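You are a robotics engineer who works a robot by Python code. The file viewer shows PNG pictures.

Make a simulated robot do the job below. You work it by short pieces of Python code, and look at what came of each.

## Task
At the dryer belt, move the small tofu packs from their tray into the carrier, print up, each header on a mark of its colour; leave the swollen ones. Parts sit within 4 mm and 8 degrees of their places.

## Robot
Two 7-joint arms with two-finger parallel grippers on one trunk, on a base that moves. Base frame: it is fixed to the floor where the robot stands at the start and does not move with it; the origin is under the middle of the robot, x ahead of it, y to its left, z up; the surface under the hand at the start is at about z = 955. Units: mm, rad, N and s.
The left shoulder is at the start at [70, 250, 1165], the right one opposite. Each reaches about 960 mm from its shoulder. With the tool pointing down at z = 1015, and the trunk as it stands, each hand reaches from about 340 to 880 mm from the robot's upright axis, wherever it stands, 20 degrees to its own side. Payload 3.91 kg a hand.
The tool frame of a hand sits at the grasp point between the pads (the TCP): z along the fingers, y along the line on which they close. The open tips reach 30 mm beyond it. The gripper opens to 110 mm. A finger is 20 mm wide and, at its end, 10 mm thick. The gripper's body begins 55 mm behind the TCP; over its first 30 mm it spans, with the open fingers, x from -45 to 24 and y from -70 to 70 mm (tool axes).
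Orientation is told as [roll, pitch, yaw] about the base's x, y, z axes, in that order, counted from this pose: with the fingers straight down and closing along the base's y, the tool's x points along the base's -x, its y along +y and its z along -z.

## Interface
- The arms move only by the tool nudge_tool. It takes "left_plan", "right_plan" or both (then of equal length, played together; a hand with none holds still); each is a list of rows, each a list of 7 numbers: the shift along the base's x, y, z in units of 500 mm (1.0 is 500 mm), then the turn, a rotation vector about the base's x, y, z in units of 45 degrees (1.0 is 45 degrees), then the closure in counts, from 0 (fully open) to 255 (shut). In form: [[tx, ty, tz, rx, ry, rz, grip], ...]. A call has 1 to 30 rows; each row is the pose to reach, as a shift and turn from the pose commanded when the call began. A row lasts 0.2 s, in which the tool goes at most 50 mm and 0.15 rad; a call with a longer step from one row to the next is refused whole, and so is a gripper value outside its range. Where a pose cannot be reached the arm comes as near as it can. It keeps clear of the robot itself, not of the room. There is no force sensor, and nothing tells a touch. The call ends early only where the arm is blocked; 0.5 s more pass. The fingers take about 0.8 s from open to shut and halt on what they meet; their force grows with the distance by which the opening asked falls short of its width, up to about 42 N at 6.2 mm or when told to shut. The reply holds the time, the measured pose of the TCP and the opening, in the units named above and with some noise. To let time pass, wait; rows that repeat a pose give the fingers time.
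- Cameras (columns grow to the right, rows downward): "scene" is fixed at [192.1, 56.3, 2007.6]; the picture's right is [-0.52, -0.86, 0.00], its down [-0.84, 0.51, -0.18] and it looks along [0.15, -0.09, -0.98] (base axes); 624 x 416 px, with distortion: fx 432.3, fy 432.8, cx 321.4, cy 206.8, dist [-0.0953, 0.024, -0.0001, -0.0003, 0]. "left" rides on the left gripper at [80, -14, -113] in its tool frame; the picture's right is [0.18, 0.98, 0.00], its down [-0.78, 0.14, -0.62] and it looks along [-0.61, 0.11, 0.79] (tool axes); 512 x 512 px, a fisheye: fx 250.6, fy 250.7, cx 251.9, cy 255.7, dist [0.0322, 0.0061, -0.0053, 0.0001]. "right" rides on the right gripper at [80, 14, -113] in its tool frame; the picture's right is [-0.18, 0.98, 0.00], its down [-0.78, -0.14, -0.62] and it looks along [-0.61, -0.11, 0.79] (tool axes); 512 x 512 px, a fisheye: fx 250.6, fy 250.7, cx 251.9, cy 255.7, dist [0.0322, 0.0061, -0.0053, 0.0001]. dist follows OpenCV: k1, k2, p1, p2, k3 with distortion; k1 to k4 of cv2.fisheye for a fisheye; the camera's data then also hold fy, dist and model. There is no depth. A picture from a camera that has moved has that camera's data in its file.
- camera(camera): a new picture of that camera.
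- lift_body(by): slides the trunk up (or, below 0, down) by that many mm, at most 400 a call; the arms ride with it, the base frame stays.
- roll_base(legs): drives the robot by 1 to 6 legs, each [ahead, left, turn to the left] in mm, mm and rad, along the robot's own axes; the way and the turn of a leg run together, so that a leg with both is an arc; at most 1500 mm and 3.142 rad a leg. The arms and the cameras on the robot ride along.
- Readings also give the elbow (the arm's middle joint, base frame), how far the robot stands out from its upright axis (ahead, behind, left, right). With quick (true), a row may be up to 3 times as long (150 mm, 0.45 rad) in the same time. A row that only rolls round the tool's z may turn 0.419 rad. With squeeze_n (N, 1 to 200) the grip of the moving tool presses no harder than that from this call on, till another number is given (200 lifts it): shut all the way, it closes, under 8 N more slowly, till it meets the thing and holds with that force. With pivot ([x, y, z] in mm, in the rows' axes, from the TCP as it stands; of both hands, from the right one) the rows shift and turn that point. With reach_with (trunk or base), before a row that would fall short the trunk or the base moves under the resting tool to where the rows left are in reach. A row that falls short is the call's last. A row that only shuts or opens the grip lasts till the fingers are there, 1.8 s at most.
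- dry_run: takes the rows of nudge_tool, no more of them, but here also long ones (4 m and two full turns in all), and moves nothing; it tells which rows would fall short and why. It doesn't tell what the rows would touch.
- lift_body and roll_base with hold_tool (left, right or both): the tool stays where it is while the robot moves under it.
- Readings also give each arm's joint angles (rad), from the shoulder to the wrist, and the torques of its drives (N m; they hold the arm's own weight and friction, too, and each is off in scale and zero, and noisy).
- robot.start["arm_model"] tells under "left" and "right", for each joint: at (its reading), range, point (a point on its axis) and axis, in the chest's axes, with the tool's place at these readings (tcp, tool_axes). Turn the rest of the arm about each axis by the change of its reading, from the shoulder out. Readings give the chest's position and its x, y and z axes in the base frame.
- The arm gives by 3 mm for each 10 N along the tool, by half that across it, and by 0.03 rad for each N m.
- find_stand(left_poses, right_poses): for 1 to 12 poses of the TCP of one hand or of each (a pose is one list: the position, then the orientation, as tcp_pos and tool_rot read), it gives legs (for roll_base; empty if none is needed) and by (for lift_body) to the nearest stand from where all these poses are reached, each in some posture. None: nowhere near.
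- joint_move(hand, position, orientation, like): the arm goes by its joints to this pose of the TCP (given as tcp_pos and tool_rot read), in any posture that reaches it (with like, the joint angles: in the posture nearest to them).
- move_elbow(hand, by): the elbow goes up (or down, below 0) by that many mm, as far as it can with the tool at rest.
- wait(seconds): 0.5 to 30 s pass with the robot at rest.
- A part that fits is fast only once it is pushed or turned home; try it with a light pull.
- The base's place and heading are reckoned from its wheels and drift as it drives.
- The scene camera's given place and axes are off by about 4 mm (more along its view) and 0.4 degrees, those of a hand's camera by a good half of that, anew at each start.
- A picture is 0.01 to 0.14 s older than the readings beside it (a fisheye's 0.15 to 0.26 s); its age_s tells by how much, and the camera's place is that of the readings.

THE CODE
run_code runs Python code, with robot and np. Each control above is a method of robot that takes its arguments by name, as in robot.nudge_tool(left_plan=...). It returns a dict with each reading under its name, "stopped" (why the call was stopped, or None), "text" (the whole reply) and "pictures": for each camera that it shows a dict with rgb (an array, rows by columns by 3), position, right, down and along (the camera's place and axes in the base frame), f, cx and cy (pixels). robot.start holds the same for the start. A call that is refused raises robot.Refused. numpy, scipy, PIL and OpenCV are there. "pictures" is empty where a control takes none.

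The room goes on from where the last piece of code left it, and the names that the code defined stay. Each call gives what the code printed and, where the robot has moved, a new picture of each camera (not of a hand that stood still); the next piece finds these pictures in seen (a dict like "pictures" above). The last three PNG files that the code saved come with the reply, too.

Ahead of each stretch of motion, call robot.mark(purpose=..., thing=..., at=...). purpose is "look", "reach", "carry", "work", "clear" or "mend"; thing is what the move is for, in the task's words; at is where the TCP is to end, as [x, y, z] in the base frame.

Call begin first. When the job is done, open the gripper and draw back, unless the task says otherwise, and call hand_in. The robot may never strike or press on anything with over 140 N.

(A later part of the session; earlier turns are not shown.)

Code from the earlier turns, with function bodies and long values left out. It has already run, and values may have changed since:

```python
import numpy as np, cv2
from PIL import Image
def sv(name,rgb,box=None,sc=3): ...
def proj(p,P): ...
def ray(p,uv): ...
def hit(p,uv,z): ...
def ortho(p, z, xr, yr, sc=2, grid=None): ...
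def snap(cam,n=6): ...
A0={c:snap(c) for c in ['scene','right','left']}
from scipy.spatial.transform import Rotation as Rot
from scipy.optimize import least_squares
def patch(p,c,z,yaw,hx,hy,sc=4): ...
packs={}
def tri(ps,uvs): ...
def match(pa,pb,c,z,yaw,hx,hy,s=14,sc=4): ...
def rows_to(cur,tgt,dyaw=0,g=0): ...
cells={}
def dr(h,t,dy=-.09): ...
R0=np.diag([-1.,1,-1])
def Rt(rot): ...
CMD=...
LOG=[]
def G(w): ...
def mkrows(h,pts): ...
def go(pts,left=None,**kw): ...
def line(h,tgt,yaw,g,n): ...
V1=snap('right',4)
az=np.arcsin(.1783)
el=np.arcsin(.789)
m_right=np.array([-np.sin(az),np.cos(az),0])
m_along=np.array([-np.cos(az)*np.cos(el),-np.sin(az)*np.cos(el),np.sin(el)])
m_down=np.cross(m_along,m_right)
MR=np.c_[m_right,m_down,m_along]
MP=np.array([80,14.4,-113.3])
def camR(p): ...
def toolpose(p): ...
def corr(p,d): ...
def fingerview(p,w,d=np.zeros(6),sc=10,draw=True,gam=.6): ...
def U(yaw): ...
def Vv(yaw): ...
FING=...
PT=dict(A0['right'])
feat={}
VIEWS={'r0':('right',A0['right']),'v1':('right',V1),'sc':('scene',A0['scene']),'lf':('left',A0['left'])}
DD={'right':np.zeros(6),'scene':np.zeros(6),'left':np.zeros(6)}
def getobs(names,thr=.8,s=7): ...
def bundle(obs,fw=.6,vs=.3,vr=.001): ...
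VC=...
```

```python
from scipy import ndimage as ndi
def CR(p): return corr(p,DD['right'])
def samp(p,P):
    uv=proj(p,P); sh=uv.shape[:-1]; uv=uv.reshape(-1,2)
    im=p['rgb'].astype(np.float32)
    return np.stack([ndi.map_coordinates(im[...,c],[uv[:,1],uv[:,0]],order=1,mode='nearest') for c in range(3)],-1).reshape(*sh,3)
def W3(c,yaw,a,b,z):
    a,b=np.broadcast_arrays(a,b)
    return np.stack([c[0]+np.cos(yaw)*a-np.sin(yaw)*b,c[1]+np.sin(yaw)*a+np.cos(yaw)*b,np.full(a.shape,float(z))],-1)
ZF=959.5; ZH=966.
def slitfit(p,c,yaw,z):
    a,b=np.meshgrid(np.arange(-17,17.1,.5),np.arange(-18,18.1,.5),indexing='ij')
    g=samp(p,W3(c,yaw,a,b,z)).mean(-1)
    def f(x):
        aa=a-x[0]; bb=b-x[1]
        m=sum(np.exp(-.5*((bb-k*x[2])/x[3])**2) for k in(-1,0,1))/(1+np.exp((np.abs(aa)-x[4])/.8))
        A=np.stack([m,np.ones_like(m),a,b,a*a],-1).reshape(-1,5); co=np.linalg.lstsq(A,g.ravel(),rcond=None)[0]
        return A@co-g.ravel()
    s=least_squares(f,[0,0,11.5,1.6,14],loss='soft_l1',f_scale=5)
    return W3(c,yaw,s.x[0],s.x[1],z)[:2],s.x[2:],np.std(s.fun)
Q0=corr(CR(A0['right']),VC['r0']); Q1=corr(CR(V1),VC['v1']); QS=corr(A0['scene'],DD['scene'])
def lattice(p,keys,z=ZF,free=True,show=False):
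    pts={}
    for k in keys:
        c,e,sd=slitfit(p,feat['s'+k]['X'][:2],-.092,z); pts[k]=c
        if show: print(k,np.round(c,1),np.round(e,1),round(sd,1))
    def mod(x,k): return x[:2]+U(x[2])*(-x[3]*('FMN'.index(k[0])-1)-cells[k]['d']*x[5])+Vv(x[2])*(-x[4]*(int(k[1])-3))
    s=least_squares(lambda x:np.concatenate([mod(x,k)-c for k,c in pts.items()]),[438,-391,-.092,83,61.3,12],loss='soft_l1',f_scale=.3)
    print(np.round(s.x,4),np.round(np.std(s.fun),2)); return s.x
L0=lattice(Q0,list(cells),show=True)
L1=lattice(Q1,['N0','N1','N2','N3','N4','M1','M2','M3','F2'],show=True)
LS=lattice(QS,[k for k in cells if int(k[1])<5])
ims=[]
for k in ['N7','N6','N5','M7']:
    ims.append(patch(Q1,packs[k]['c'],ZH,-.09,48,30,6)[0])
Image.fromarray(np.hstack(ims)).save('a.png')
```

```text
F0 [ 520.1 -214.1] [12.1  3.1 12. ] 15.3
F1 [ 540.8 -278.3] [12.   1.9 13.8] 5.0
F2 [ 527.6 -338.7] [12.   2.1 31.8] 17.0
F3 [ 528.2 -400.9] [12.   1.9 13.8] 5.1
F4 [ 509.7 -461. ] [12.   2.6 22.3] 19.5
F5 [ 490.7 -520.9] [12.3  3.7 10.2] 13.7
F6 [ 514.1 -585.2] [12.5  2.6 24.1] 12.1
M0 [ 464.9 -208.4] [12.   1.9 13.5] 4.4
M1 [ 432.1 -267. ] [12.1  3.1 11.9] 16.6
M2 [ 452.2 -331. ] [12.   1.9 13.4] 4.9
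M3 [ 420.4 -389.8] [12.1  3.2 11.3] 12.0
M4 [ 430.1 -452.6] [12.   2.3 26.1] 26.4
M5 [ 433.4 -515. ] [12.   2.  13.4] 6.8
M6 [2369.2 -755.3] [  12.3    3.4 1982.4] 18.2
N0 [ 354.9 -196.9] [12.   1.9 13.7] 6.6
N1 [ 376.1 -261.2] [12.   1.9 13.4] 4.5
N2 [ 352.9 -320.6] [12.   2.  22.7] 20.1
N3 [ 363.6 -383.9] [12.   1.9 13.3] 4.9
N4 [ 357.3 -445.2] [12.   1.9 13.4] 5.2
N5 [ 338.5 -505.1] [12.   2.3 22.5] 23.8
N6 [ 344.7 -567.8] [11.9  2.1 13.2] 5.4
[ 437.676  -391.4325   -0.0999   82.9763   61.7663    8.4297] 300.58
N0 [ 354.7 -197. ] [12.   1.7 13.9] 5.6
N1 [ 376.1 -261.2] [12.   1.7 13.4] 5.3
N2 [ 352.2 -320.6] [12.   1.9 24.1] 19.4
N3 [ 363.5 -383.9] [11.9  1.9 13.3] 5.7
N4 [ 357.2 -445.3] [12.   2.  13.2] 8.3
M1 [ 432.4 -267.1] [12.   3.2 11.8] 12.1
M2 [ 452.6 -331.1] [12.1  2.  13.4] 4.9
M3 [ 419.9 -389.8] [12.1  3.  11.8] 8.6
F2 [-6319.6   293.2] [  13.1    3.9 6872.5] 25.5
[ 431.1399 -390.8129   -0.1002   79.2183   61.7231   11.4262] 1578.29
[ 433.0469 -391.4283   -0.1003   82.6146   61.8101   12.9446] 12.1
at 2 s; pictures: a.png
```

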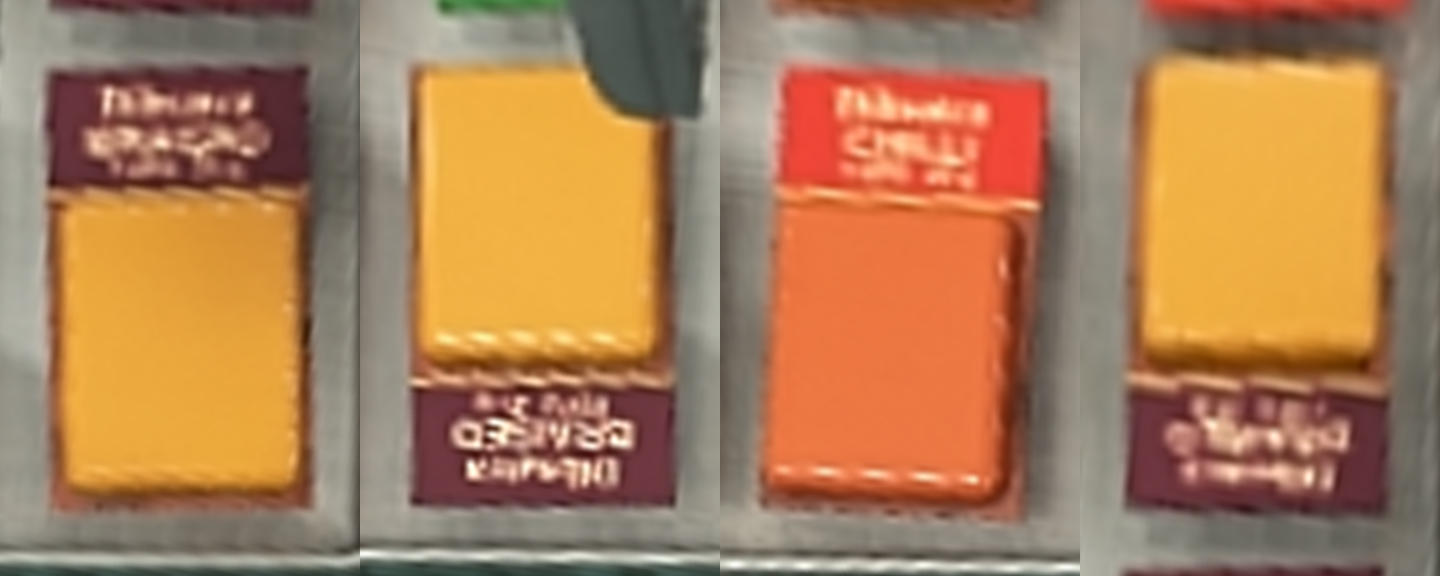

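```python
def cmod(x,k,off=None): return x[:2]+U(x[2])*(-x[3]*('FMN'.index(k[0])-1)-cells[k]['d']*(x[5] if off is None else off))+Vv(x[2])*(-x[4]*(int(k[1])-3))
def slitfit(p,c,yaw,z):
    a,b=np.meshgrid(np.arange(-17.5,17.6,.5),np.arange(-18,18.1,.5),indexing='ij')
    g=samp(p,W3(c,yaw,a,b,z)).mean(-1)
    def f(x):
        aa=a-x[0]; bb=b-x[1]
        m=sum(np.exp(-.5*((bb-k*12)/1.8)**2) for k in(-1,0,1))/(1+np.exp((np.abs(aa)-13.5)/.8))
        A=np.stack([m,np.ones_like(m),a,b,a*a],-1).reshape(-1,5); co=np.linalg.lstsq(A,g.ravel(),rcond=None)[0]
        return A@co-g.ravel()
    s=least_squares(f,[0,0],loss='soft_l1',f_scale=5,bounds=(-5,5))
    return W3(c,yaw,s.x[0],s.x[1],z)[:2],np.std(s.fun)
LAT=np.array([433.3,-391.4,-.1,83,61.8,13])
def lattice(p,keys,z=ZF,show=False):
    pts={}
    for k in keys:
        c,sd=slitfit(p,cmod(LAT,k),LAT[2],z); pts[k]=c
        if show: print(k,np.round(c-cmod(LAT,k),1),round(sd,1),end='; ')
    s=least_squares(lambda x:np.concatenate([cmod(x,k)-c for k,c in pts.items()]),LAT,loss='soft_l1',f_scale=.3)
    print('\n',np.round(s.x,4),np.round(np.std(s.fun),2)); return s.x
LAT=lattice(Q0,list(cells)); LAT=lattice(Q0,list(cells),show=True)
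L1=lattice(Q1,['N0','N1','N2','N3','N4','M1','M2','M3'],show=True)
LS=lattice(QS,[k for k in cells if int(k[1])<5 and k not in('F0','F1')])
def chroma(c): return c.max(-1)-c.min(-1)
PW,PL=43.,74.
def edgepos(p,c,yaw,z,A,B,nA,nB,rng=3.5):
    t=np.arange(-rng,rng+.01,.25)
    col=samp(p,W3(c,yaw,A[:,None]+nA*t,B[:,None]+nB*t,z))
    s=col[...,0]-col[...,2] if False else chroma(col)
    out=[]
    for r_ in s:
        lo=r_[-3:].mean()
        g=-np.gradient(ndi.gaussian_filter1d(r_,2,mode='nearest'))
        pk=[i for i in range(1,len(t)-1) if g[i]>=g[i-1] and g[i]>g[i+1] and g[i]>.4*g.max() and g[i]>1.2]
        if not pk or lo>45: out.append(np.nan); continue
        i=pk[-1]; out.append(t[i]+.25*.5*(g[i-1]-g[i+1])/(g[i-1]-2*g[i]+g[i+1]))
    return np.array(out)
def packfit(p,c,yaw,d,z=None,free=False,skip=None,it=3):
    z=ZH if z is None else z; c=np.array(c,float); W,L=PW,PL
    for _ in range(it):
        v=p['position'][:2]-c; H=p['position'][2]-z; va=v@U(yaw)/H; vb=v@Vv(yaw)/H
        rowsA=[];rhs=[]
        for sg in(-1,1):
            A=np.arange(-34,34.1,2.)
            if sg*vb<-.2: A=A[A*d>19+max(0,-d*va)*9]
            if skip is not None: A=A[~skip(A,sg)]
            if len(A)==0: continue
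            e=edgepos(p,c,yaw,z,A,np.full(len(A),sg*W/2),0,sg)
            for a,x in zip(A,e):
                if np.isfinite(x): rowsA.append([0,sg,sg*a,.5,0]); rhs.append(x)
        for sg in(-1,1):
            if sg!=d and sg*va<-.2: continue
            B=np.arange(-17,17.1,2.)
            e=edgepos(p,c,yaw,z,np.full(len(B),sg*L/2),B,sg,0)
            for b,x in zip(B,e):
                if np.isfinite(x): rowsA.append([sg,0,-sg*b,0,.5]); rhs.append(x)
        M=np.array(rowsA);y=np.array(rhs)
        if len(y)<12: return c,yaw,dict(n=len(y),sd=9,W=W,L=L)
        if not free: M=M[:,:3]
        s=least_squares(lambda x:np.r_[M@x-y,x*.02],np.zeros(M.shape[1]),loss='cauchy',f_scale=.4); x=s.x
        c=c+U(yaw)*x[0]+Vv(yaw)*x[1]; yaw+=x[2]
        if free: W+=x[3];L+=x[4]
    return c,yaw,dict(n=len(y),sd=round(float(np.median(np.abs(s.fun))),2),W=round(W,1),L=round(L,1))
for k in ['N7','N5','M7','M5']:
    q=packs[k]; print(k,packfit(Q1,q['c'],-.09,q['d'],free=True),packfit(Q0,q['c'],-.09,q['d'],free=True))
```

```text
[ 431.9574 -390.9295   -0.1027   82.5513   61.6426   13.8622] 0.1
F0 [-0.1  0. ] 4.2; F1 [-0.1 -0.1] 5.0; F2 [-0.2 -0. ] 4.1; F3 [-0.1 -0. ] 5.0; F4 [-0.2 -0.1] 5.5; F5 [-0.2  0. ] 5.3; F6 [-0.1  0.2] 6.6; M0 [0.2 0. ] 4.3; M1 [ 0.2 -0. ] 4.3; M2 [0.1 0. ] 4.9; M3 [ 0.1 -0.1] 4.8; M4 [ 0.3 -0.1] 5.1; M5 [0.1 0. ] 5.9; M6 [ 0.2 -0. ] 6.0; N0 [0.  0.2] 4.8; N1 [-0.1  0. ] 4.2; N2 [0. 0.] 4.6; N3 [-0. -0.] 4.9; N4 [-0.1 -0. ] 4.9; N5 [ 0.1 -0. ] 5.8; N6 [-0.1  0.1] 5.8; 
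 [ 431.9509 -390.9293   -0.1027   82.494    61.6425   13.8353] 0.1
N0 [-0.2  0.1] 4.5; N1 [-0.2  0. ] 5.0; N2 [-0.2  0. ] 6.6; N3 [-0.2 -0.1] 5.4; N4 [-0.1 -0.1] 7.4; M1 [ 0.3 -0.1] 3.5; M2 [ 0.4 -0.1] 4.6; M3 [-0.  -0.1] 5.9; 
 [ 432.1849 -391.0375   -0.1033   82.9525   61.6692   13.9139] 0.07

 [ 431.8819 -391.015    -0.1038   82.6639   61.6991   13.8483] 0.11
N7 (array([ 377.35133104, -103.0133083 ]), np.float64(-0.07407786051113628), {'n': 106, 'sd': 0.17, 'W': np.float64(41.4), 'L': np.float64(72.9)}) (array([ 377.99642291, -102.84127764]), np.float64(-0.08539758657714806), {'n': 106, 'sd': 0.16, 'W': np.float64(40.8), 'L': np.float64(71.2)})
N5 (array([389.69509876,  10.71022691]), np.float64(-0.15226424688410256), {'n': 77, 'sd': 0.15, 'W': np.float64(44.2), 'L': np.float64(73.6)}) (array([390.23296149,  11.61359494]), np.float64(-0.1398506474905729), {'n': 68, 'sd': 0.13, 'W': np.float64(40.7), 'L': np.float64(72.7)})
M7 (array([ 461.30757381, -111.63924207]), np.float64(-0.1072744507575744), {'n': 88, 'sd': 0.24, 'W': np.float64(41.5), 'L': np.float64(73.8)}) (array([ 460.9288627 , -111.51529012]), np.float64(-0.11157212254628135), {'n': 106, 'sd': 0.27, 'W': np.float64(40.9), 'L': np.float64(71.4)})
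M5 (array([472.26176009,   2.34805781]), np.float64(-0.09840833993297793), {'n': 76, 'sd': 0.32, 'W': np.float64(42.3), 'L': np.float64(72.4)}) (array([472.77880709,   3.22703771]), np.float64(-0.13390297611457216), {'n': 78, 'sd': 0.25, 'W': np.float64(41.4), 'L': np.float64(71.2)})
at 2 s; pictures: none, as the robot has not moved
```

```python
PW,PL=43.,73.6
def edgepos(p,c,yaw,z,A,B,nA,nB,rng=4.,hdr=None):
    t=np.arange(-rng,rng+.01,.25)
    col=samp(p,W3(c,yaw,A[:,None]+nA*t,B[:,None]+nB*t,z))
    s=chroma(col); out=[]
    for j,r_ in enumerate(s):
        lo=r_[-3:].mean(); hi=r_[:5].mean()
        if lo>35 or hi<lo+25: out.append(np.nan); continue
        if not hdr[j]: hi=min(hi,85)
        th=(lo+hi)/2; i=np.where(r_>th)[0][-1]
        out.append(t[i]+.25*(r_[i]-th)/(r_[i]-r_[i+1]) if i<len(t)-1 else np.nan)
    return np.array(out)
def packfit(p,c,yaw,d,z=None,free=False,skip=None,it=3):
    z=ZH if z is None else z; c=np.array(c,float); W,L=PW,PL
    for _ in range(it):
        v=p['position'][:2]-c; H=p['position'][2]-z; va=v@U(yaw)/H; vb=v@Vv(yaw)/H
        rowsA=[];rhs=[]
        for sg in(-1,1):
            A=np.arange(-34,34.1,2.); A=A[np.abs(A*d-16)>2.5]
            if sg*vb<-.3: A=A[A*d>19+max(0,-d*va)*6]
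            if skip is not None: A=A[~skip(A,sg)]
            if len(A)==0: continue
            e=edgepos(p,c,yaw,z,A,np.full(len(A),sg*W/2),0,sg,hdr=A*d>17)
            for a,x in zip(A,e):
                if np.isfinite(x): rowsA.append([0,sg,sg*a,.5,0]); rhs.append(x)
        for sg in(-1,1):
            if sg!=d and sg*va<-.25: continue
            B=np.arange(-18,18.1,2.)
            e=edgepos(p,c,yaw,z,np.full(len(B),sg*L/2),B,sg,0,hdr=np.full(len(B),sg==d))
            for b,x in zip(B,e):
                if np.isfinite(x): rowsA.append([sg,0,-sg*b,0,.5]); rhs.append(x)
        M=np.array(rowsA);y=np.array(rhs)
        if len(y)<12: return c,yaw,dict(n=len(y),sd=9,W=W,L=L)
        if not free: M=M[:,:3]
        s=least_squares(lambda x:np.r_[M@x-y,x*.02],np.zeros(M.shape[1]),loss='cauchy',f_scale=.5); x=s.x
        c=c+U(yaw)*x[0]+Vv(yaw)*x[1]; yaw+=x[2]
        if free: W+=x[3];L+=x[4]
    return c,float(yaw),dict(n=len(y),sd=round(float(np.median(np.abs(s.fun))),2),W=round(float(W),1),L=round(float(L),1))
def showpack(p,c,yaw,z=None,sc=4,hx=46,hy=30):
    im=patch(p,c,ZH if z is None else z,yaw,hx,hy,sc)[0].copy()
    for sa in(-1,1):
        for sb in(-1,1):
            r_=int((hx-sa*PL/2)*sc); c_=int((hy-sb*PW/2)*sc)
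            cv2.line(im,(c_,r_),(c_,r_-sa*14),(0,255,255),1); cv2.line(im,(c_,r_),(c_-sb*14,r_),(0,255,255),1)
    return im
for k in ['N7','N5','M7']:
    q=packs[k]; print(k,packfit(Q1,q['c'],-.09,q['d'],free=True),packfit(Q0,q['c'],-.09,q['d'],free=True))
rowsim=[]
for r_ in 'FMN':
    ims=[]
    for i in range(8):
        k=r_+str(i); q=packs[k]
        if q['col']=='s': ims.append(showpack(Q0,q['c'],-.1,975,3)); continue
        c0=feat['h'+k]['X'][:2]-q['d']*27*U(-.09)
        f0=packfit(Q0,c0,-.1,q['d']); fs=packfit(QS,c0,-.1,q['d']); f1=packfit(Q1,c0,-.1,q['d'])
        print(k,np.round(f0[0],1),round(f0[1],3),f0[2]['n'],f0[2]['sd'],'| S',np.round(fs[0]-f0[0],1),round(fs[1],3),fs[2]['n'],'| 1',np.round(f1[0]-f0[0],1),round(f1[1],3),f1[2]['n'])
        q['c'],q['yaw']=f0[0],f0[1]; q['fits']=[f0,fs,f1]
        ims.append(showpack(Q0,q['c'],q['yaw'],sc=3))
    rowsim.append(np.hstack(ims))
Image.fromarray(np.vstack(rowsim)).save('a.png')
for k,q in cells.items(): q['c']=cmod(LAT,k,0); q['yaw']=LAT[2]
Image.fromarray(np.vstack([np.hstack([showpack(Q0,cells[k]['c'],LAT[2],z,5,50,36) for k in ['N0','M0','M1','F0']]) for z in (ZF,970)])).save('b.png')
```

```text
N7 (array([ 377.39292401, -103.02325667]), -0.07701462140688788, {'n': 102, 'sd': 0.15, 'W': 43.5, 'L': 72.8}) (array([ 377.39853095, -102.95793572]), -0.0819562057380013, {'n': 102, 'sd': 0.15, 'W': 43.1, 'L': 72.7})
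N5 (array([389.83938566,  10.7467964 ]), -0.15468639476894497, {'n': 77, 'sd': 0.13, 'W': 44.2, 'L': 73.7}) (array([389.81449211,  11.15336568]), -0.1694744080553029, {'n': 78, 'sd': 0.12, 'W': 43.7, 'L': 73.9})
M7 (array([ 461.20467008, -111.70062469]), -0.10768431818290952, {'n': 83, 'sd': 0.17, 'W': 43.9, 'L': 73.5}) (array([ 461.69531331, -111.7387665 ]), -0.10878932778242323, {'n': 102, 'sd': 0.16, 'W': 43.7, 'L': 73.1})
F0 [586.5 281.3] -0.11 34 0.17 | S [ 0.3 -1.1] -0.131 66 | 1 [-0.1  0.1] -0.106 26
F1 [579.3 223. ] -0.077 60 0.27 | S [ 0.7 -0.2] -0.077 102 | 1 [-0.1  0.6] -0.112 29
F2 [573.6 166.7] -0.112 59 0.12 | S [0.3 0.2] -0.095 83 | 1 [ 0.5 -1. ] -0.145 50
F3 [567.  107.9] -0.131 77 0.29 | S [0.4 0.4] -0.135 88 | 1 [0.1 0.1] -0.132 54
F5 [556.5  -6.3] -0.118 59 0.2 | S [0.3 0.4] -0.115 77 | 1 [-0.3  0.5] -0.108 24
F6 [549.9 -63.6] -0.114 102 0.24 | S [ 0.5 -0.3] -0.11 102 | 1 [ 0.5 -0.5] -0.1 9
F7 [ 543.4 -121.8] -0.081 83 0.41 | S [0.1 0.2] -0.084 75 | 1 [-0.4  0.2] -0.08 35
M0 [502.2 289.5] -0.073 78 0.14 | S [0.6 0.8] -0.102 102 | 1 [ 1.2 -0.2] -0.03 58
M1 [497.3 232.4] -0.061 59 0.08 | S [0.5 0.3] -0.057 78 | 1 [-0.3  1.3] -0.04 30
M3 [484.7 117.8] -0.081 72 0.29 | S [-0.8  0.4] -0.066 75 | 1 [-0.7 -0.3] -0.056 47
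M4 [477.8  58.9] -0.122 78 0.22 | S [0.6 0.7] -0.116 90 | 1 [0.4 0.1] -0.121 76
M5 [472.2   2.4] -0.11 78 0.31 | S [0.2 0. ] -0.113 97 | 1 [0. 0.] -0.101 76
M6 [466.8 -56.1] -0.051 102 0.2 | S [0.  0.1] -0.053 83 | 1 [-0.5 -0.3] -0.074 24
M7 [ 461.6 -111.8] -0.108 102 0.33 | S [ 0.3 -0.5] -0.108 71 | 1 [-0.4  0. ] -0.107 83
N0 [419.1 297.1] -0.109 62 0.32 | S [0.7 0.4] -0.11 91 | 1 [-0.4  0.5] -0.1 0
N1 [412.4 240.2] -0.072 78 0.17 | S [ 0.6 -0.2] -0.086 97 | 1 [ 0.2 -0.5] -0.052 72
N2 [407.8 182.2] -0.125 78 0.21 | S [0.5 0. ] -0.116 99 | 1 [-0.2 -0.4] -0.139 59
N3 [401.5 127. ] -0.153 78 0.08 | S [ 0.6 -0.3] -0.159 101 | 1 [-0.3 -1.2] -0.126 67
N5 [389.8  11. ] -0.162 78 0.21 | S [ 0.1 -0.2] -0.142 95 | 1 [-0.  -0.7] -0.152 77
N6 [384.1 -45.4] -0.076 102 0.23 | S [ 0.5 -0.1] -0.093 93 | 1 [ 0.1 -0.2] -0.076 80
N7 [ 377.4 -103. ] -0.083 102 0.28 | S [-0.3 -0.6] -0.09 91 | 1 [ 0.  -0.1] -0.079 102
at 2 s; pictures: a.png, b.png
```

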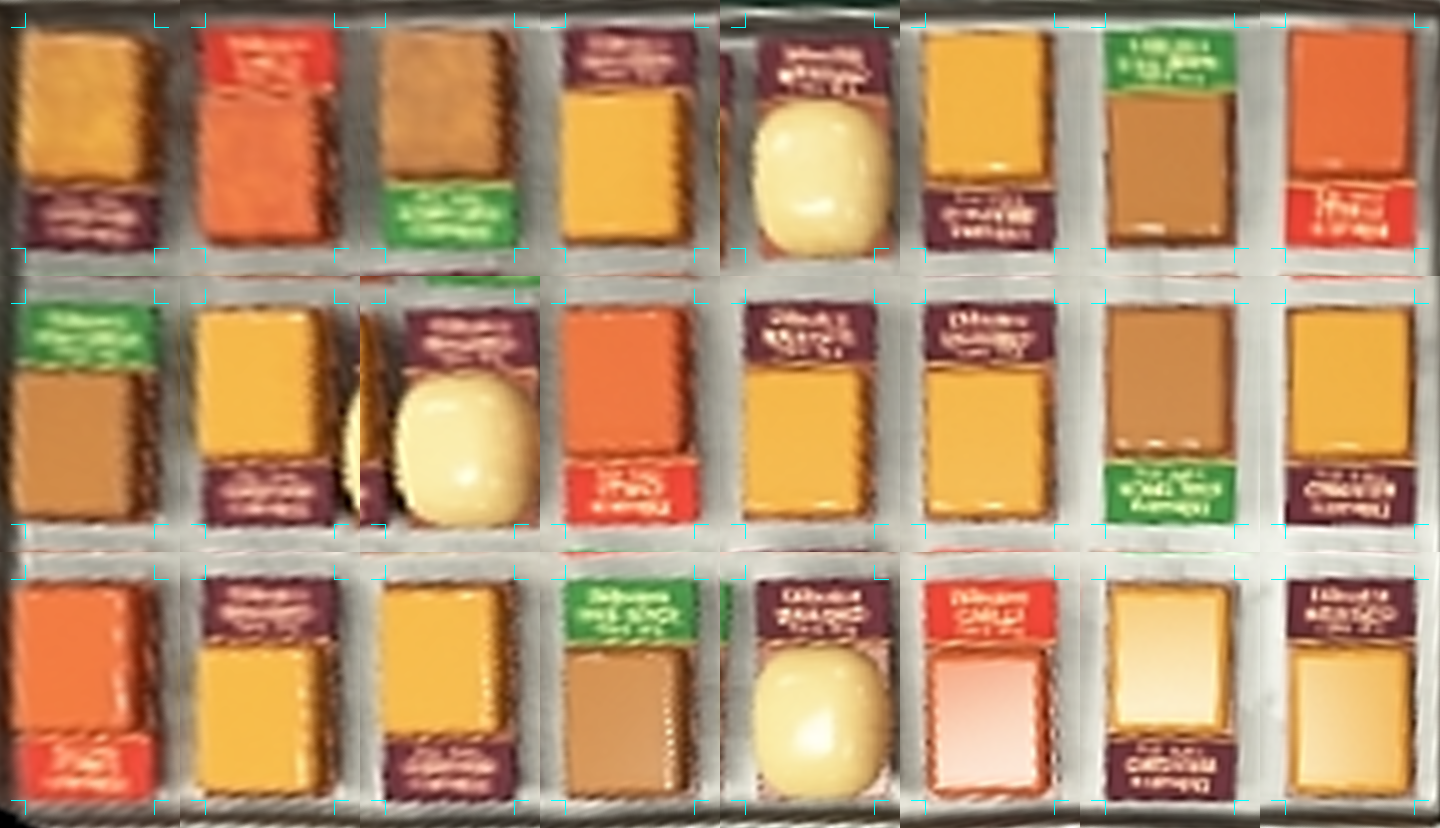

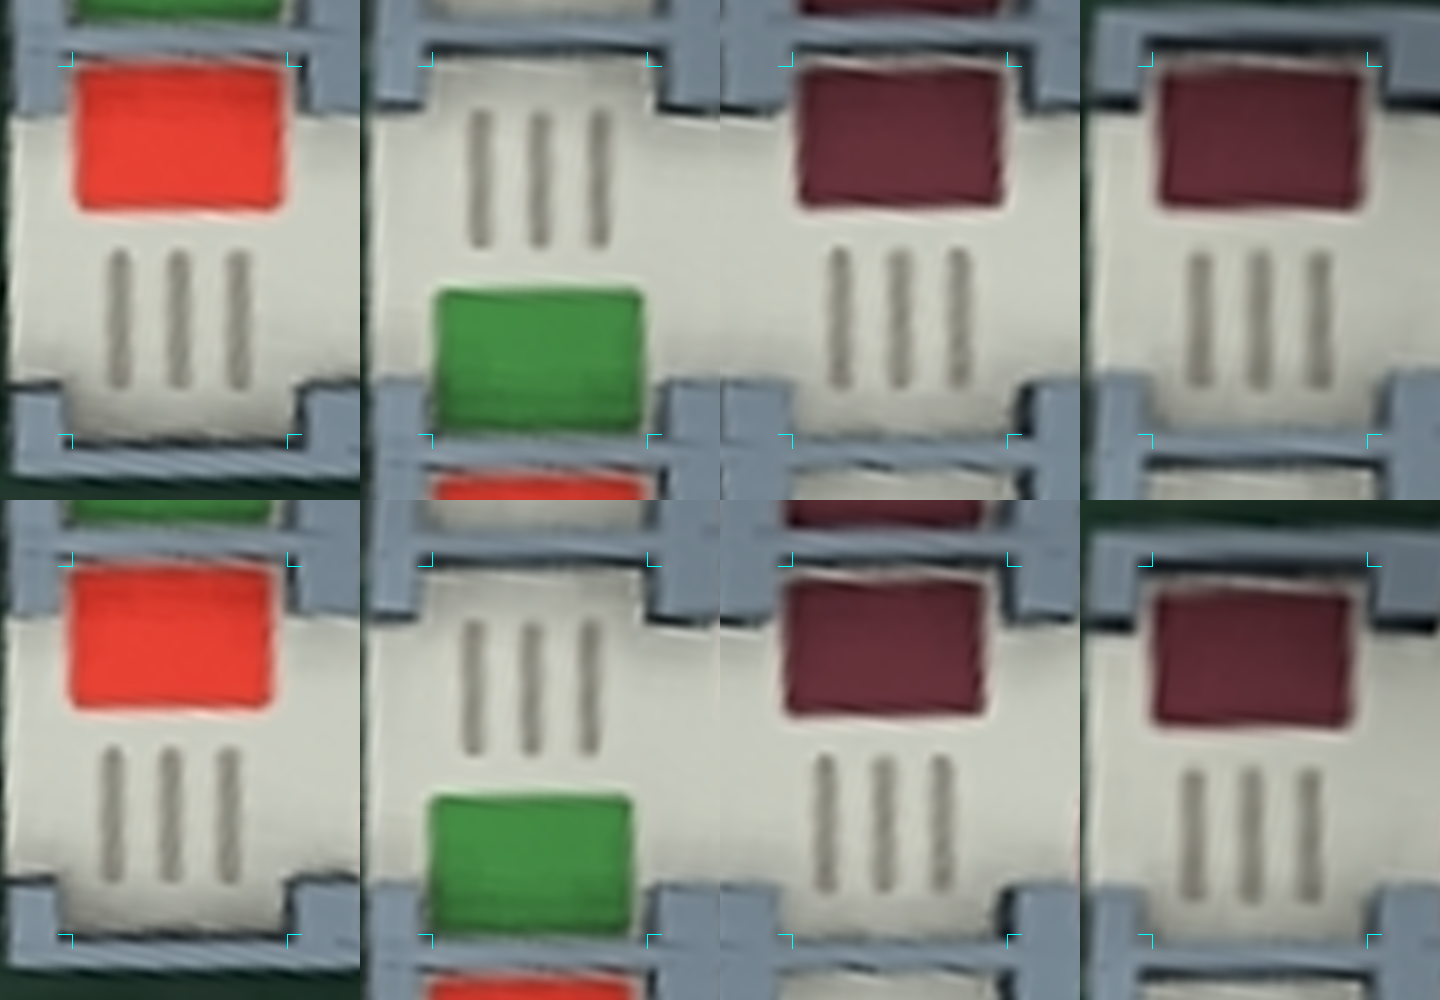

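```python
CMD['right']['p']=CMD['right']['p']+np.array([-2.35,-1.7,.5])
PW,PL=43.5,73.5
for k,q in packs.items():
    if 'fits' in q:
        f0,fs,f1=q['fits']; w=np.array([1,.5,1. if f1[2]['n']>70 else 0.]); w/=w.sum()
        q['c']=w[0]*f0[0]+w[1]*fs[0]+w[2]*f1[0]; q['yaw']=w@np.array([f0[1],fs[1],f1[1]])
GO=9.
def gpt(q): return q['c']-q['d']*GO*U(q['yaw'])
def state(n=3):
    p=snap('right',n); t,R=toolpose(p); e=Rot.from_matrix(R@R0.T).as_euler('xyz')
    print(' tcp',np.round(t,2),'err',np.round(t-CMD['right']['p'],2),'rot err',np.round(e-[0,0,CMD['right']['yaw']],4))
    return p,t,R,e
def go(pts,left=None,**kw):
    a={'right_plan':mkrows('right',pts)}
    if left is not None: a['left_plan']=mkrows('left',left)
    r=robot.nudge_tool(**a,**kw)
    CMD['right']=dict(p=np.array(pts[-1][:3],float),yaw=pts[-1][3],g=pts[-1][4])
    if left is not None: CMD['left']=dict(p=np.array(left[-1][:3],float),yaw=left[-1][3],g=left[-1][4])
    LOG.append((dict(CMD['right']),r))
    print('t',r['time_s'],'stop',r['stopped'],'read',r['right_tcp_pos'],'w',r['right_gripper_width'],'tq',r['right_joint torques'])
    if r['stopped'] or 'short' in r['text']: print(r['text'])
    return r
q=packs['N7']
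r=go(line('right',[*gpt(q),1016],q['yaw'],G(47.3),4))
V2,t,R,e=state(4)
VIEWS['v2']=('right',V2)
print(q['c'],q['yaw'],packfit(CR(V2),q['c'],q['yaw'],q['d'],free=True,skip=lambda A,sg:A>-12))
sv('a.png',V2['rgb'],(130,80,400,300),5)
```

```text
t 3.8 stop None read [367.1, -99.8, 1014.8] w 48.1 tq [18.46, -0.52, 8.75, -0.96, -0.1, 0.21, 0.11]
 tcp [ 368.31 -100.72 1015.68] err [-0.12  1.67 -0.32] rot err [-0.0008  0.0004 -0.0034]
[ 377.40048991 -103.13527223] -0.08278421592076766 (array([ 376.76796683, -101.62277308]), -0.08218207905540731, {'n': 59, 'sd': 0.13, 'W': 42.6, 'L': 72.0})
at 4 s; pictures: scene, right, a.png
```

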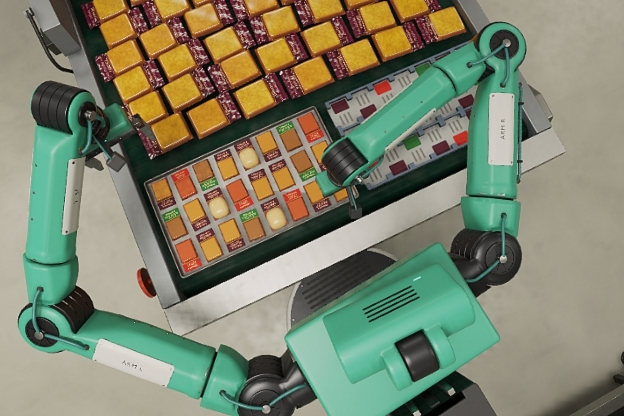

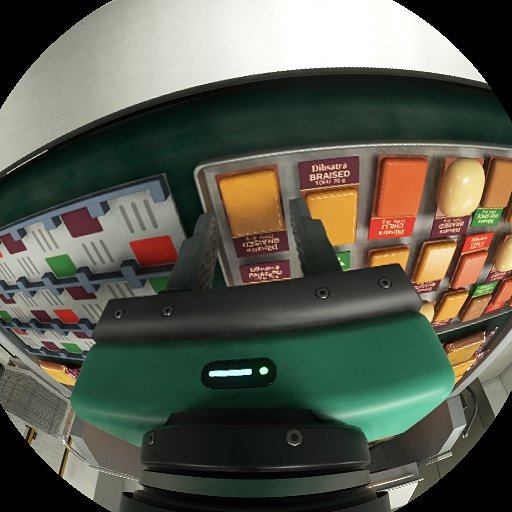

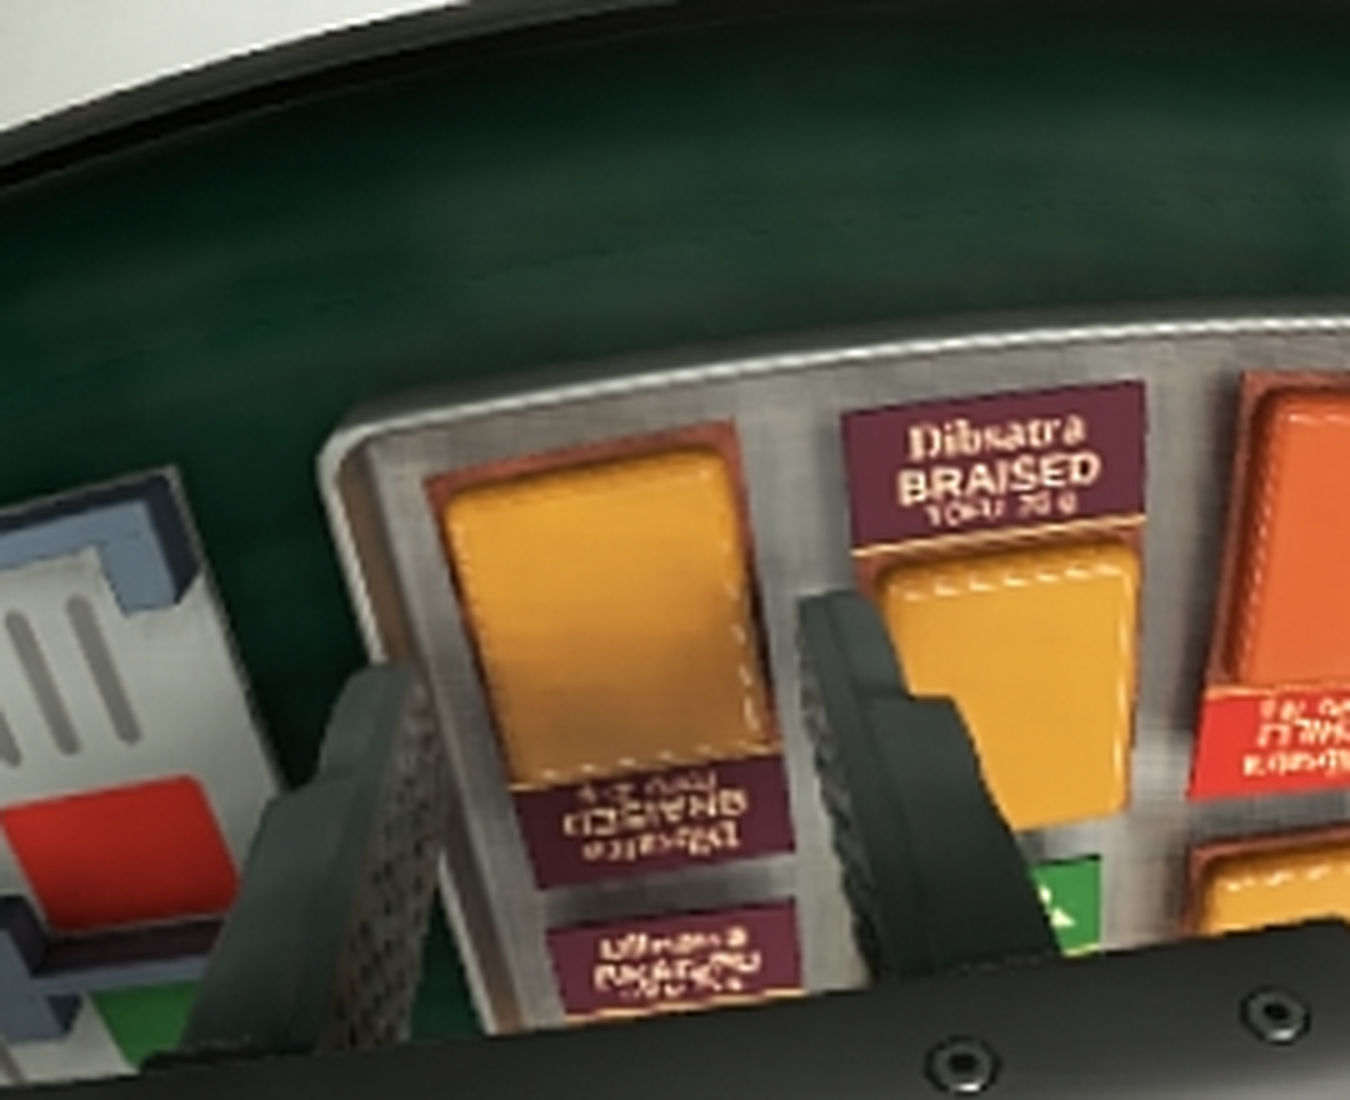

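```python
for k,q in cells.items():
    feat['s'+k]=dict(X=np.array([*cmod(LAT,k),ZF]),hx=17,hy=19)
for it in range(2):
    obs=getobs(['r0','v1','v2','sc'],thr=.78); VC=bundle(obs,vs=.7,vr=.002)
print([(k,round(m,2)) for n,k,uv,m in obs if n=='v2'])
```

```text
{'r0': (42, 0.32), 'v1': (21, 0.46), 'sc': (32, 0.24), 'v2': (3, 0.21), 'fing': (8, 0.75), 'pr': (18, 0.42), 'z': (21, 0.09)}
right [-0.5398  0.7751  0.3625  0.0003 -0.     -0.0004] [0.3985 0.3913 0.6842 0.0021 0.002  0.0019]
scene [-0.0562 -0.2718 -0.0076 -0.0008 -0.0006  0.0002]
left [-0.  0.  0.  0. -0.  0.]
z [964.61888185 957.08189317] [1.68955349 1.60851692]
fing [-0.8  0.1  0.3  0.6  0.5 -0.1 -0.1  0.3  0.5 -0.1  0.6 -0.2 -0.8 -0.2 -0.6 -0.2]
{'r0': array([ 0.1821,  0.1934, -0.1454, -0.0003,  0.0008,  0.0001]), 'v1': array([ 0.2705, -0.7306,  0.7837,  0.0013,  0.0008,  0.0004]), 'v2': array([-0.5435,  0.3552, -0.451 , -0.0004, -0.0021, -0.0002])}
{'r0': (42, 0.39), 'v1': (21, 0.39), 'sc': (32, 0.25), 'v2': (7, 0.63), 'fing': (8, 0.75), 'pr': (18, 0.43), 'z': (21, 0.11)}
right [-0.536   0.7626  0.3606  0.0003 -0.0001 -0.0004] [0.3929 0.3832 0.6841 0.002  0.002  0.0019]
scene [-0.0736 -0.2616  0.0077 -0.0007 -0.0006  0.0003]
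left [ 0.  0.  0.  0. -0. -0.]
z [964.59255321 957.06758756] [1.68568898 1.59011155]
fing [-0.8  0.1  0.3  0.6  0.5 -0.1 -0.1  0.3  0.5 -0.1  0.6 -0.2 -0.8 -0.2 -0.6 -0.2]
{'r0': array([ 0.1853,  0.2112, -0.1243, -0.0005,  0.0007,  0.0002]), 'v1': array([ 0.3022, -0.6939,  0.8481,  0.0012,  0.0007,  0.0006]), 'v2': array([-0.6115,  0.3177, -0.52  , -0.0003, -0.0017, -0.0006])}
[('sF6', 0.81), ('sM3', 0.82), ('sM4', 0.8), ('sM5', 0.89), ('sN1', 0.83), ('sN2', 0.94), ('sN3', 0.98)]
at 4 s; pictures: none, as the robot has not moved
```

```python
def occluded(p,P,w=48,margin=3):
    # is the line of sight to P blocked by the fingers or the gripper's body
    t,R=toolpose(p); q=CR(p); o=R.T@(q['position']-t); Pt=(np.asarray(P).reshape(-1,3)-t)@R; d=Pt-o
    out=np.zeros(len(Pt),bool)
    boxes=[((-45,-75,-120),(26,75,-53))]
    for sg in(-1,1):
        for th,z0,z1 in((10,-55,30),(17,-55,8)):
            y=sorted([sg*w/2,sg*(w/2+th)]); boxes.append(((-10-margin,y[0]-margin*.3,z0),(10+margin,y[1]+margin*.6,z1+1)))
    for lo,hi in boxes:
        with np.errstate(all='ignore'):
            a=(np.array(lo)-o)/d; b=(np.array(hi)-o)/d
        t0=np.minimum(a,b).max(1); t1=np.maximum(a,b).min(1)
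        out|=(t0<t1)&(t0<1)&(t1>0)
    uv=proj(q,np.asarray(P).reshape(-1,3))
    out|=np.hypot(uv[:,0]-252,uv[:,1]-256)>280
    out|=(uv.min(1)<3)|(uv.max(1)>508)
    return out
def edgeobs(q,c,yaw,d,z,occ=None):
    v=q['position'][:2]-c; H=q['position'][2]-z; va=v@U(yaw)/H; vb=v@Vv(yaw)/H; O=[]
    for sg in(-1,1):
        A=np.arange(-34,34.1,2.); A=A[np.abs(A*d-16)>2.5]
        if sg*vb<-.3: A=A[A*d>19+max(0,-d*va)*6]
        if len(A):
            e=edgepos(q,c,yaw,z,A,np.full(len(A),sg*PW/2),0,sg,hdr=A*d>17)
            P=W3(c,yaw,A,sg*(PW/2+e),z); ok=np.isfinite(e)
            if occ is not None: ok&=~occ(W3(c,yaw,A,sg*(PW/2+2),z))&~occ(W3(c,yaw,A,sg*(PW/2-2),z))
            O+=[(X,1,sg) for X in P[ok]]
        if sg!=d and sg*va<-.25: continue
        B=np.arange(-18,18.1,2.)
        e=edgepos(q,c,yaw,z,np.full(len(B),sg*PL/2),B,sg,0,hdr=np.full(len(B),sg==d))
        P=W3(c,yaw,sg*(PL/2+e),B,z); ok=np.isfinite(e)
        if occ is not None: ok&=~occ(W3(c,yaw,sg*(PL/2+2),B,z))&~occ(W3(c,yaw,sg*(PL/2-2),B,z))
        O+=[(X,0,sg) for X in P[ok]]
    return O
ZH,ZF=964.6,957.5
JV={'r0':dict(cam='right',p=A0['right'],w=110,cmd=None,packs=None,cells=list(cells)),
    'sc':dict(cam='scene',p=A0['scene'],packs=None,cells=[k for k in cells if int(k[1])<5 and k not in('F0','F1')]),
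    'v1':dict(cam='right',p=V1,w=50,packs=None,cells=['N0','N1','N2','N3','N4','M1','M2','M3']),
    'v2':dict(cam='right',p=V2,w=48,packs=None,cells=['N0','N1','N2','N3','M2','M3'])}
for n,v in JV.items(): v['d']=VC.get(n,np.zeros(6)).copy()
GP=[k for k in packs if packs[k]['col']!='s']
def vcam(v): return corr(corr(v['p'],DD[v['cam']]),v['d'])
def collect(v):
    q=vcam(v); occ=(lambda P:occluded(v['p'],P,v['w'])) if v['cam']=='right' else None
    uv=[];meta=[]
    for k in (GP if v['packs'] is None else v['packs']):
        pk=packs[k]; vv=q['position'][:2]-pk['c']
        if np.linalg.norm(vv)/(q['position'][2]-ZH)>1.25: continue
        for X,ax,sg in edgeobs(q,pk['c'],pk['yaw'],pk['d'],ZH,occ): uv.append(proj(q,X)); meta.append((GP.index(k),ax,sg))
    v['uv']=np.array(uv).reshape(-1,2); v['meta']=np.array(meta,int).reshape(-1,3)
    v['suv']=np.array([proj(q,[*slitfit(q,cmod(LAT,k),LAT[2],ZF)[0],ZF]) for k in v['cells']]).reshape(-1,2)
    I=dict(v['p']); I['right'],I['down'],I['along']=np.eye(3)
    v['ray']=ray(I,v['uv']) if len(uv) else np.zeros((0,3))
def joint(vs=.7,vr=.002):
    global ZH,ZF,PW,PL,LAT
    names=list(JV); n=len(names)
    x0=np.r_[DD['right'],DD['scene'],ZH,ZF,PW,PL,LAT,np.concatenate([np.r_[JV[m]['d'],0] for m in names]),np.concatenate([np.r_[packs[k]['c'],packs[k]['yaw']] for k in GP])]
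    def res(x,parts=False):
        out={}; PK=x[22+7*n:].reshape(-1,3); zh,zf,pw,pl=x[12:16]; lat=x[16:22]
        for i,m in enumerate(names):
            v=JV[m]; dv=x[22+7*i:29+7*i]
            q=corr(corr(v['p'],x[:6] if v['cam']=='right' else x[6:12]),dv[:6])
            if len(v['ray']):
                d=v['ray']@np.array([q['right'],q['down'],q['along']]); tt=(zh-q['position'][2])/d[:,2]; X=q['position'][:2]+d[:,:2]*tt[:,None]
                pk=PK[v['meta'][:,0]]; D=X-pk[:,:2]; a=D[:,0]*np.cos(pk[:,2])+D[:,1]*np.sin(pk[:,2]); b=-D[:,0]*np.sin(pk[:,2])+D[:,1]*np.cos(pk[:,2])
                e=np.where(v['meta'][:,1]==1,v['meta'][:,2]*b-pw/2,v['meta'][:,2]*a-pl/2)/(tt/q['f'])
                out['e'+m]=(e-dv[6])/.5
            if len(v['cells']):
                out['s'+m]=((proj(q,np.array([[*cmod(lat,k),zf] for k in v['cells']]))-v['suv'])/.15).ravel()
            out['p'+m]=np.r_[dv[:6]/(np.array([vs]*3+[vr]*3) if v['cam']=='right' else 1e-4),dv[6]/.2]
        q=corr(PT,x[:6])
        out['fing']=((proj(q,np.array([a for a,_ in FING]))-np.array([b for _,b in FING]))/.6).ravel()
        out['pr']=np.r_[x[:3]/1.5,x[3:6]/.003,x[6:9]/3,x[9:12]/.005]
        return out if parts else np.concatenate(list(out.values()))
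    s=least_squares(res,x0,loss='soft_l1',x_scale='jac',max_nfev=40); x=s.x
    sd=np.sqrt(np.diag(np.linalg.pinv(s.jac.T@s.jac)))
    DD['right'],DD['scene']=x[:6],x[6:12]; ZH,ZF,PW,PL=x[12:16]; LAT=x[16:22]
    for i,m in enumerate(names): JV[m]['d']=x[22+7*i:28+7*i]; print(m,np.round(x[22+7*i:29+7*i],4))
    for k,pk in zip(GP,x[22+7*n:].reshape(-1,3)): packs[k]['c']=pk[:2].copy(); packs[k]['yaw']=pk[2]
    for k,q in cells.items(): q['c']=cmod(LAT,k,0); q['yaw']=LAT[2]
    print({m:(len(v),round(float(np.median(np.abs(v))),2)) for m,v in res(x,True).items() if m[0] in 'es'})
    print('right',np.round(x[:6],4),'scene',np.round(x[6:12],4)); print('ZH ZF W L',np.round(x[12:16],2),np.round(sd[12:16],2),'LAT',np.round(LAT,4))
for it in range(2):
    for v in JV.values(): collect(v)
    joint()
q=packs['N7']; Q2=vcam(JV['v2']); print(q['c'],q['yaw'],gpt(q))
def truetool(v):
    q=vcam(v); Rc=np.c_[q['right'],q['down'],q['along']]; m=corr(PT,DD['right']); Rm=np.c_[m['right'],m['down'],m['along']]
    R=Rc@Rm.T; return q['position']-R@m['position'],Rot.from_matrix(R@R0.T).as_euler('xyz')
for m in ['r0','v1','v2']: print(m,truetool(JV[m]))
print(CMD['right'])
```

```text
r0 [ 0.1108  0.1388 -0.0987 -0.0017  0.0005  0.0006  0.0989]
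sc [-0.      0.     -0.      0.      0.     -0.      0.0733]
v1 [ 0.0832 -0.753   0.9875  0.001   0.0009  0.0001  0.2101]
v2 [-0.3674  0.6195 -0.5181  0.0014 -0.0031 -0.0011  0.2674]
{'er0': (1610, 0.23), 'sr0': (42, 0.35), 'esc': (1769, 0.24), 'ssc': (26, 0.42), 'ev1': (642, 0.38), 'sv1': (16, 0.32), 'ev2': (274, 0.53), 'sv2': (12, 0.54)}
right [-0.4349  0.9562  0.4222  0.0015 -0.0006 -0.0012] scene [-2.3512  3.8355 -0.2694  0.0029  0.0014 -0.    ]
ZH ZF W L [963.12 956.9   43.3   73.21] [1.4  1.43 0.3  0.36] LAT [ 432.967  -392.6502   -0.1025   83.0811   62.0608   13.9086]
r0 [ 0.1129  0.1538 -0.0559 -0.0017  0.0005  0.0006  0.0429]
sc [-0.      0.     -0.      0.      0.     -0.      0.0286]
v1 [ 0.1269 -0.6172  0.9713  0.0015  0.0006 -0.      0.1323]
v2 [-0.4417  0.5055 -0.5885  0.0011 -0.0032 -0.0012  0.1699]
{'er0': (1608, 0.23), 'sr0': (42, 0.35), 'esc': (1859, 0.25), 'ssc': (26, 0.46), 'ev1': (643, 0.36), 'sv1': (16, 0.37), 'ev2': (274, 0.53), 'sv2': (12, 0.57)}
right [-0.3345  1.0397  0.4357  0.002  -0.0012 -0.0015] scene [-2.2691  4.8376 -0.2644  0.0037  0.0015 -0.0001]
ZH ZF W L [962.91 957.02  43.5   73.36] [1.37 1.4  0.27 0.33] LAT [ 432.8404 -392.8007   -0.1024   83.1101   62.0835   13.8996]
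[ 378.1046928  -103.18018654] -0.08210324507541515 [ 369.13501001 -102.44208723]
r0 (array([ 478.77886149, -146.35667442, 1275.18143819]), array([ 0.00008123, -0.00057679,  0.00047303]))
v1 (array([ 365.41256658, -104.40052494, 1099.44956364]), array([-0.00426585, -0.00039531, -0.08578824]))
v2 (array([ 367.99098696, -101.55814736, 1016.36526252]), array([-0.00379004,  0.00208106, -0.08725388]))
{'p': array([ 368.43131182, -102.39106501, 1016.        ]), 'yaw': np.float64(-0.08278421592076766), 'g': 145.35000000000002}
at 4 s; pictures: none, as the robot has not moved
```

```python
ZG=989.5; GOPEN=G(47.3)
q=packs['N7']; g=gpt(q)+np.array([0,.1])
pts=[[*g,1003,q['yaw']+.002,GOPEN],[*g,993,q['yaw']+.002,GOPEN],[*g,ZG,q['yaw']+.002,GOPEN],[*g,ZG,q['yaw']+.002,255]]
r=go(pts,squeeze_n=10)
V3,t,R,e=state(3)
sv('a.png',V3['rgb'],(150,110,370,300),6)
```

```text
t 5.4 stop None read [370.1, -103.4, 1002.4] w 40.5 tq [9.2, -3.54, 2.23, 0.32, -0.48, -2.78, 0.09]
 tcp [ 369.58 -104.87 1001.39] err [ 0.45 -2.52 11.89] rot err [-0.0408 -0.0038  0.0053]
at 5 s; pictures: scene, right, a.png
```

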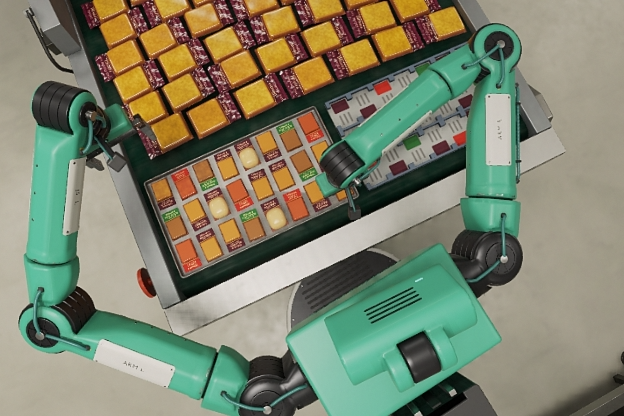

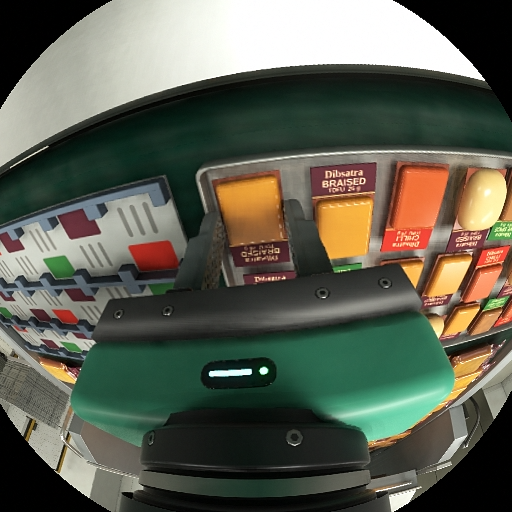

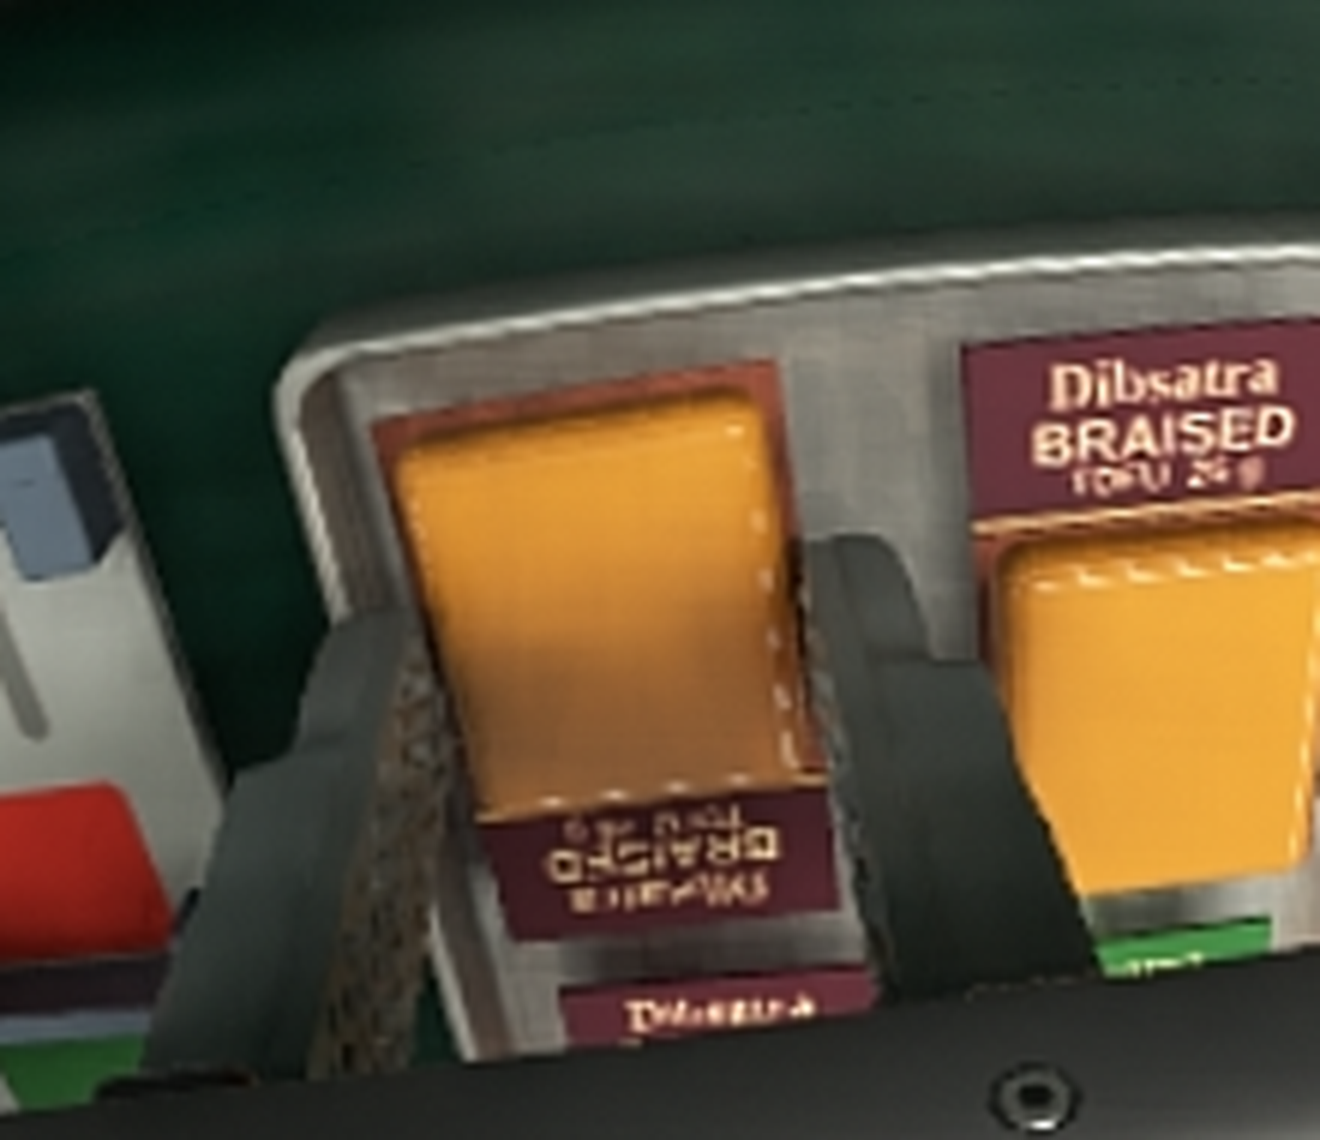

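```python
robot.mark(purpose='mend',thing='finger on the tray rim',at=[float(g[0]),float(g[1]),1012])
y=CMD['right']['yaw']
r=go([[*g,1002,y,255],[*g,1006,y,GOPEN],[*g,1012,y,GOPEN]])
V4,t,R,e=state(3)
Q4=CR(V4)
print(packs['N7']['c'],packs['N7']['yaw'],packfit(Q4,packs['N7']['c'],packs['N7']['yaw'],1))
print(packs['N6']['c'],packs['N6']['yaw'],packfit(Q4,packs['N6']['c'],packs['N6']['yaw'],-1,skip=lambda A,sg:A>-12))
Q0=vcam(JV['r0']);Q1=vcam(JV['v1']);Q2=vcam(JV['v2']);QS=vcam(JV['sc'])
c=packs['N7']['c']
ims=[np.hstack([patch(Q,c+np.array([0,-12]),z,-.1025,55,36,5)[0] for Q in (Q0,Q1,Q2,Q4)]) for z in (ZH,971)]
Image.fromarray(np.vstack(ims)).save('a.png')
```

```text
t 6.5 stop None read [369.8, -102.3, 1014.2] w 47.6 tq [18.46, -0.32, 9.36, -1.06, -0.03, 0.19, 0.09]
 tcp [ 369.83 -102.43 1011.96] err [ 0.7  -0.09 -0.04] rot err [0.0024 0.0013 0.0031]
[ 378.1046928  -103.18018654] -0.08210324507541515 (array([ 379.52230637, -103.30054415]), -0.09152768909437664, {'n': 35, 'sd': 0.2, 'W': 43.5, 'L': 73.4})
[384.6778163  -45.14763963] -0.07765060259403501 (array([385.64360663, -45.03372308]), -0.08164007192388165, {'n': 37, 'sd': 0.07, 'W': 43.5, 'L': 73.4})
at 6 s; pictures: scene, right, a.png
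```

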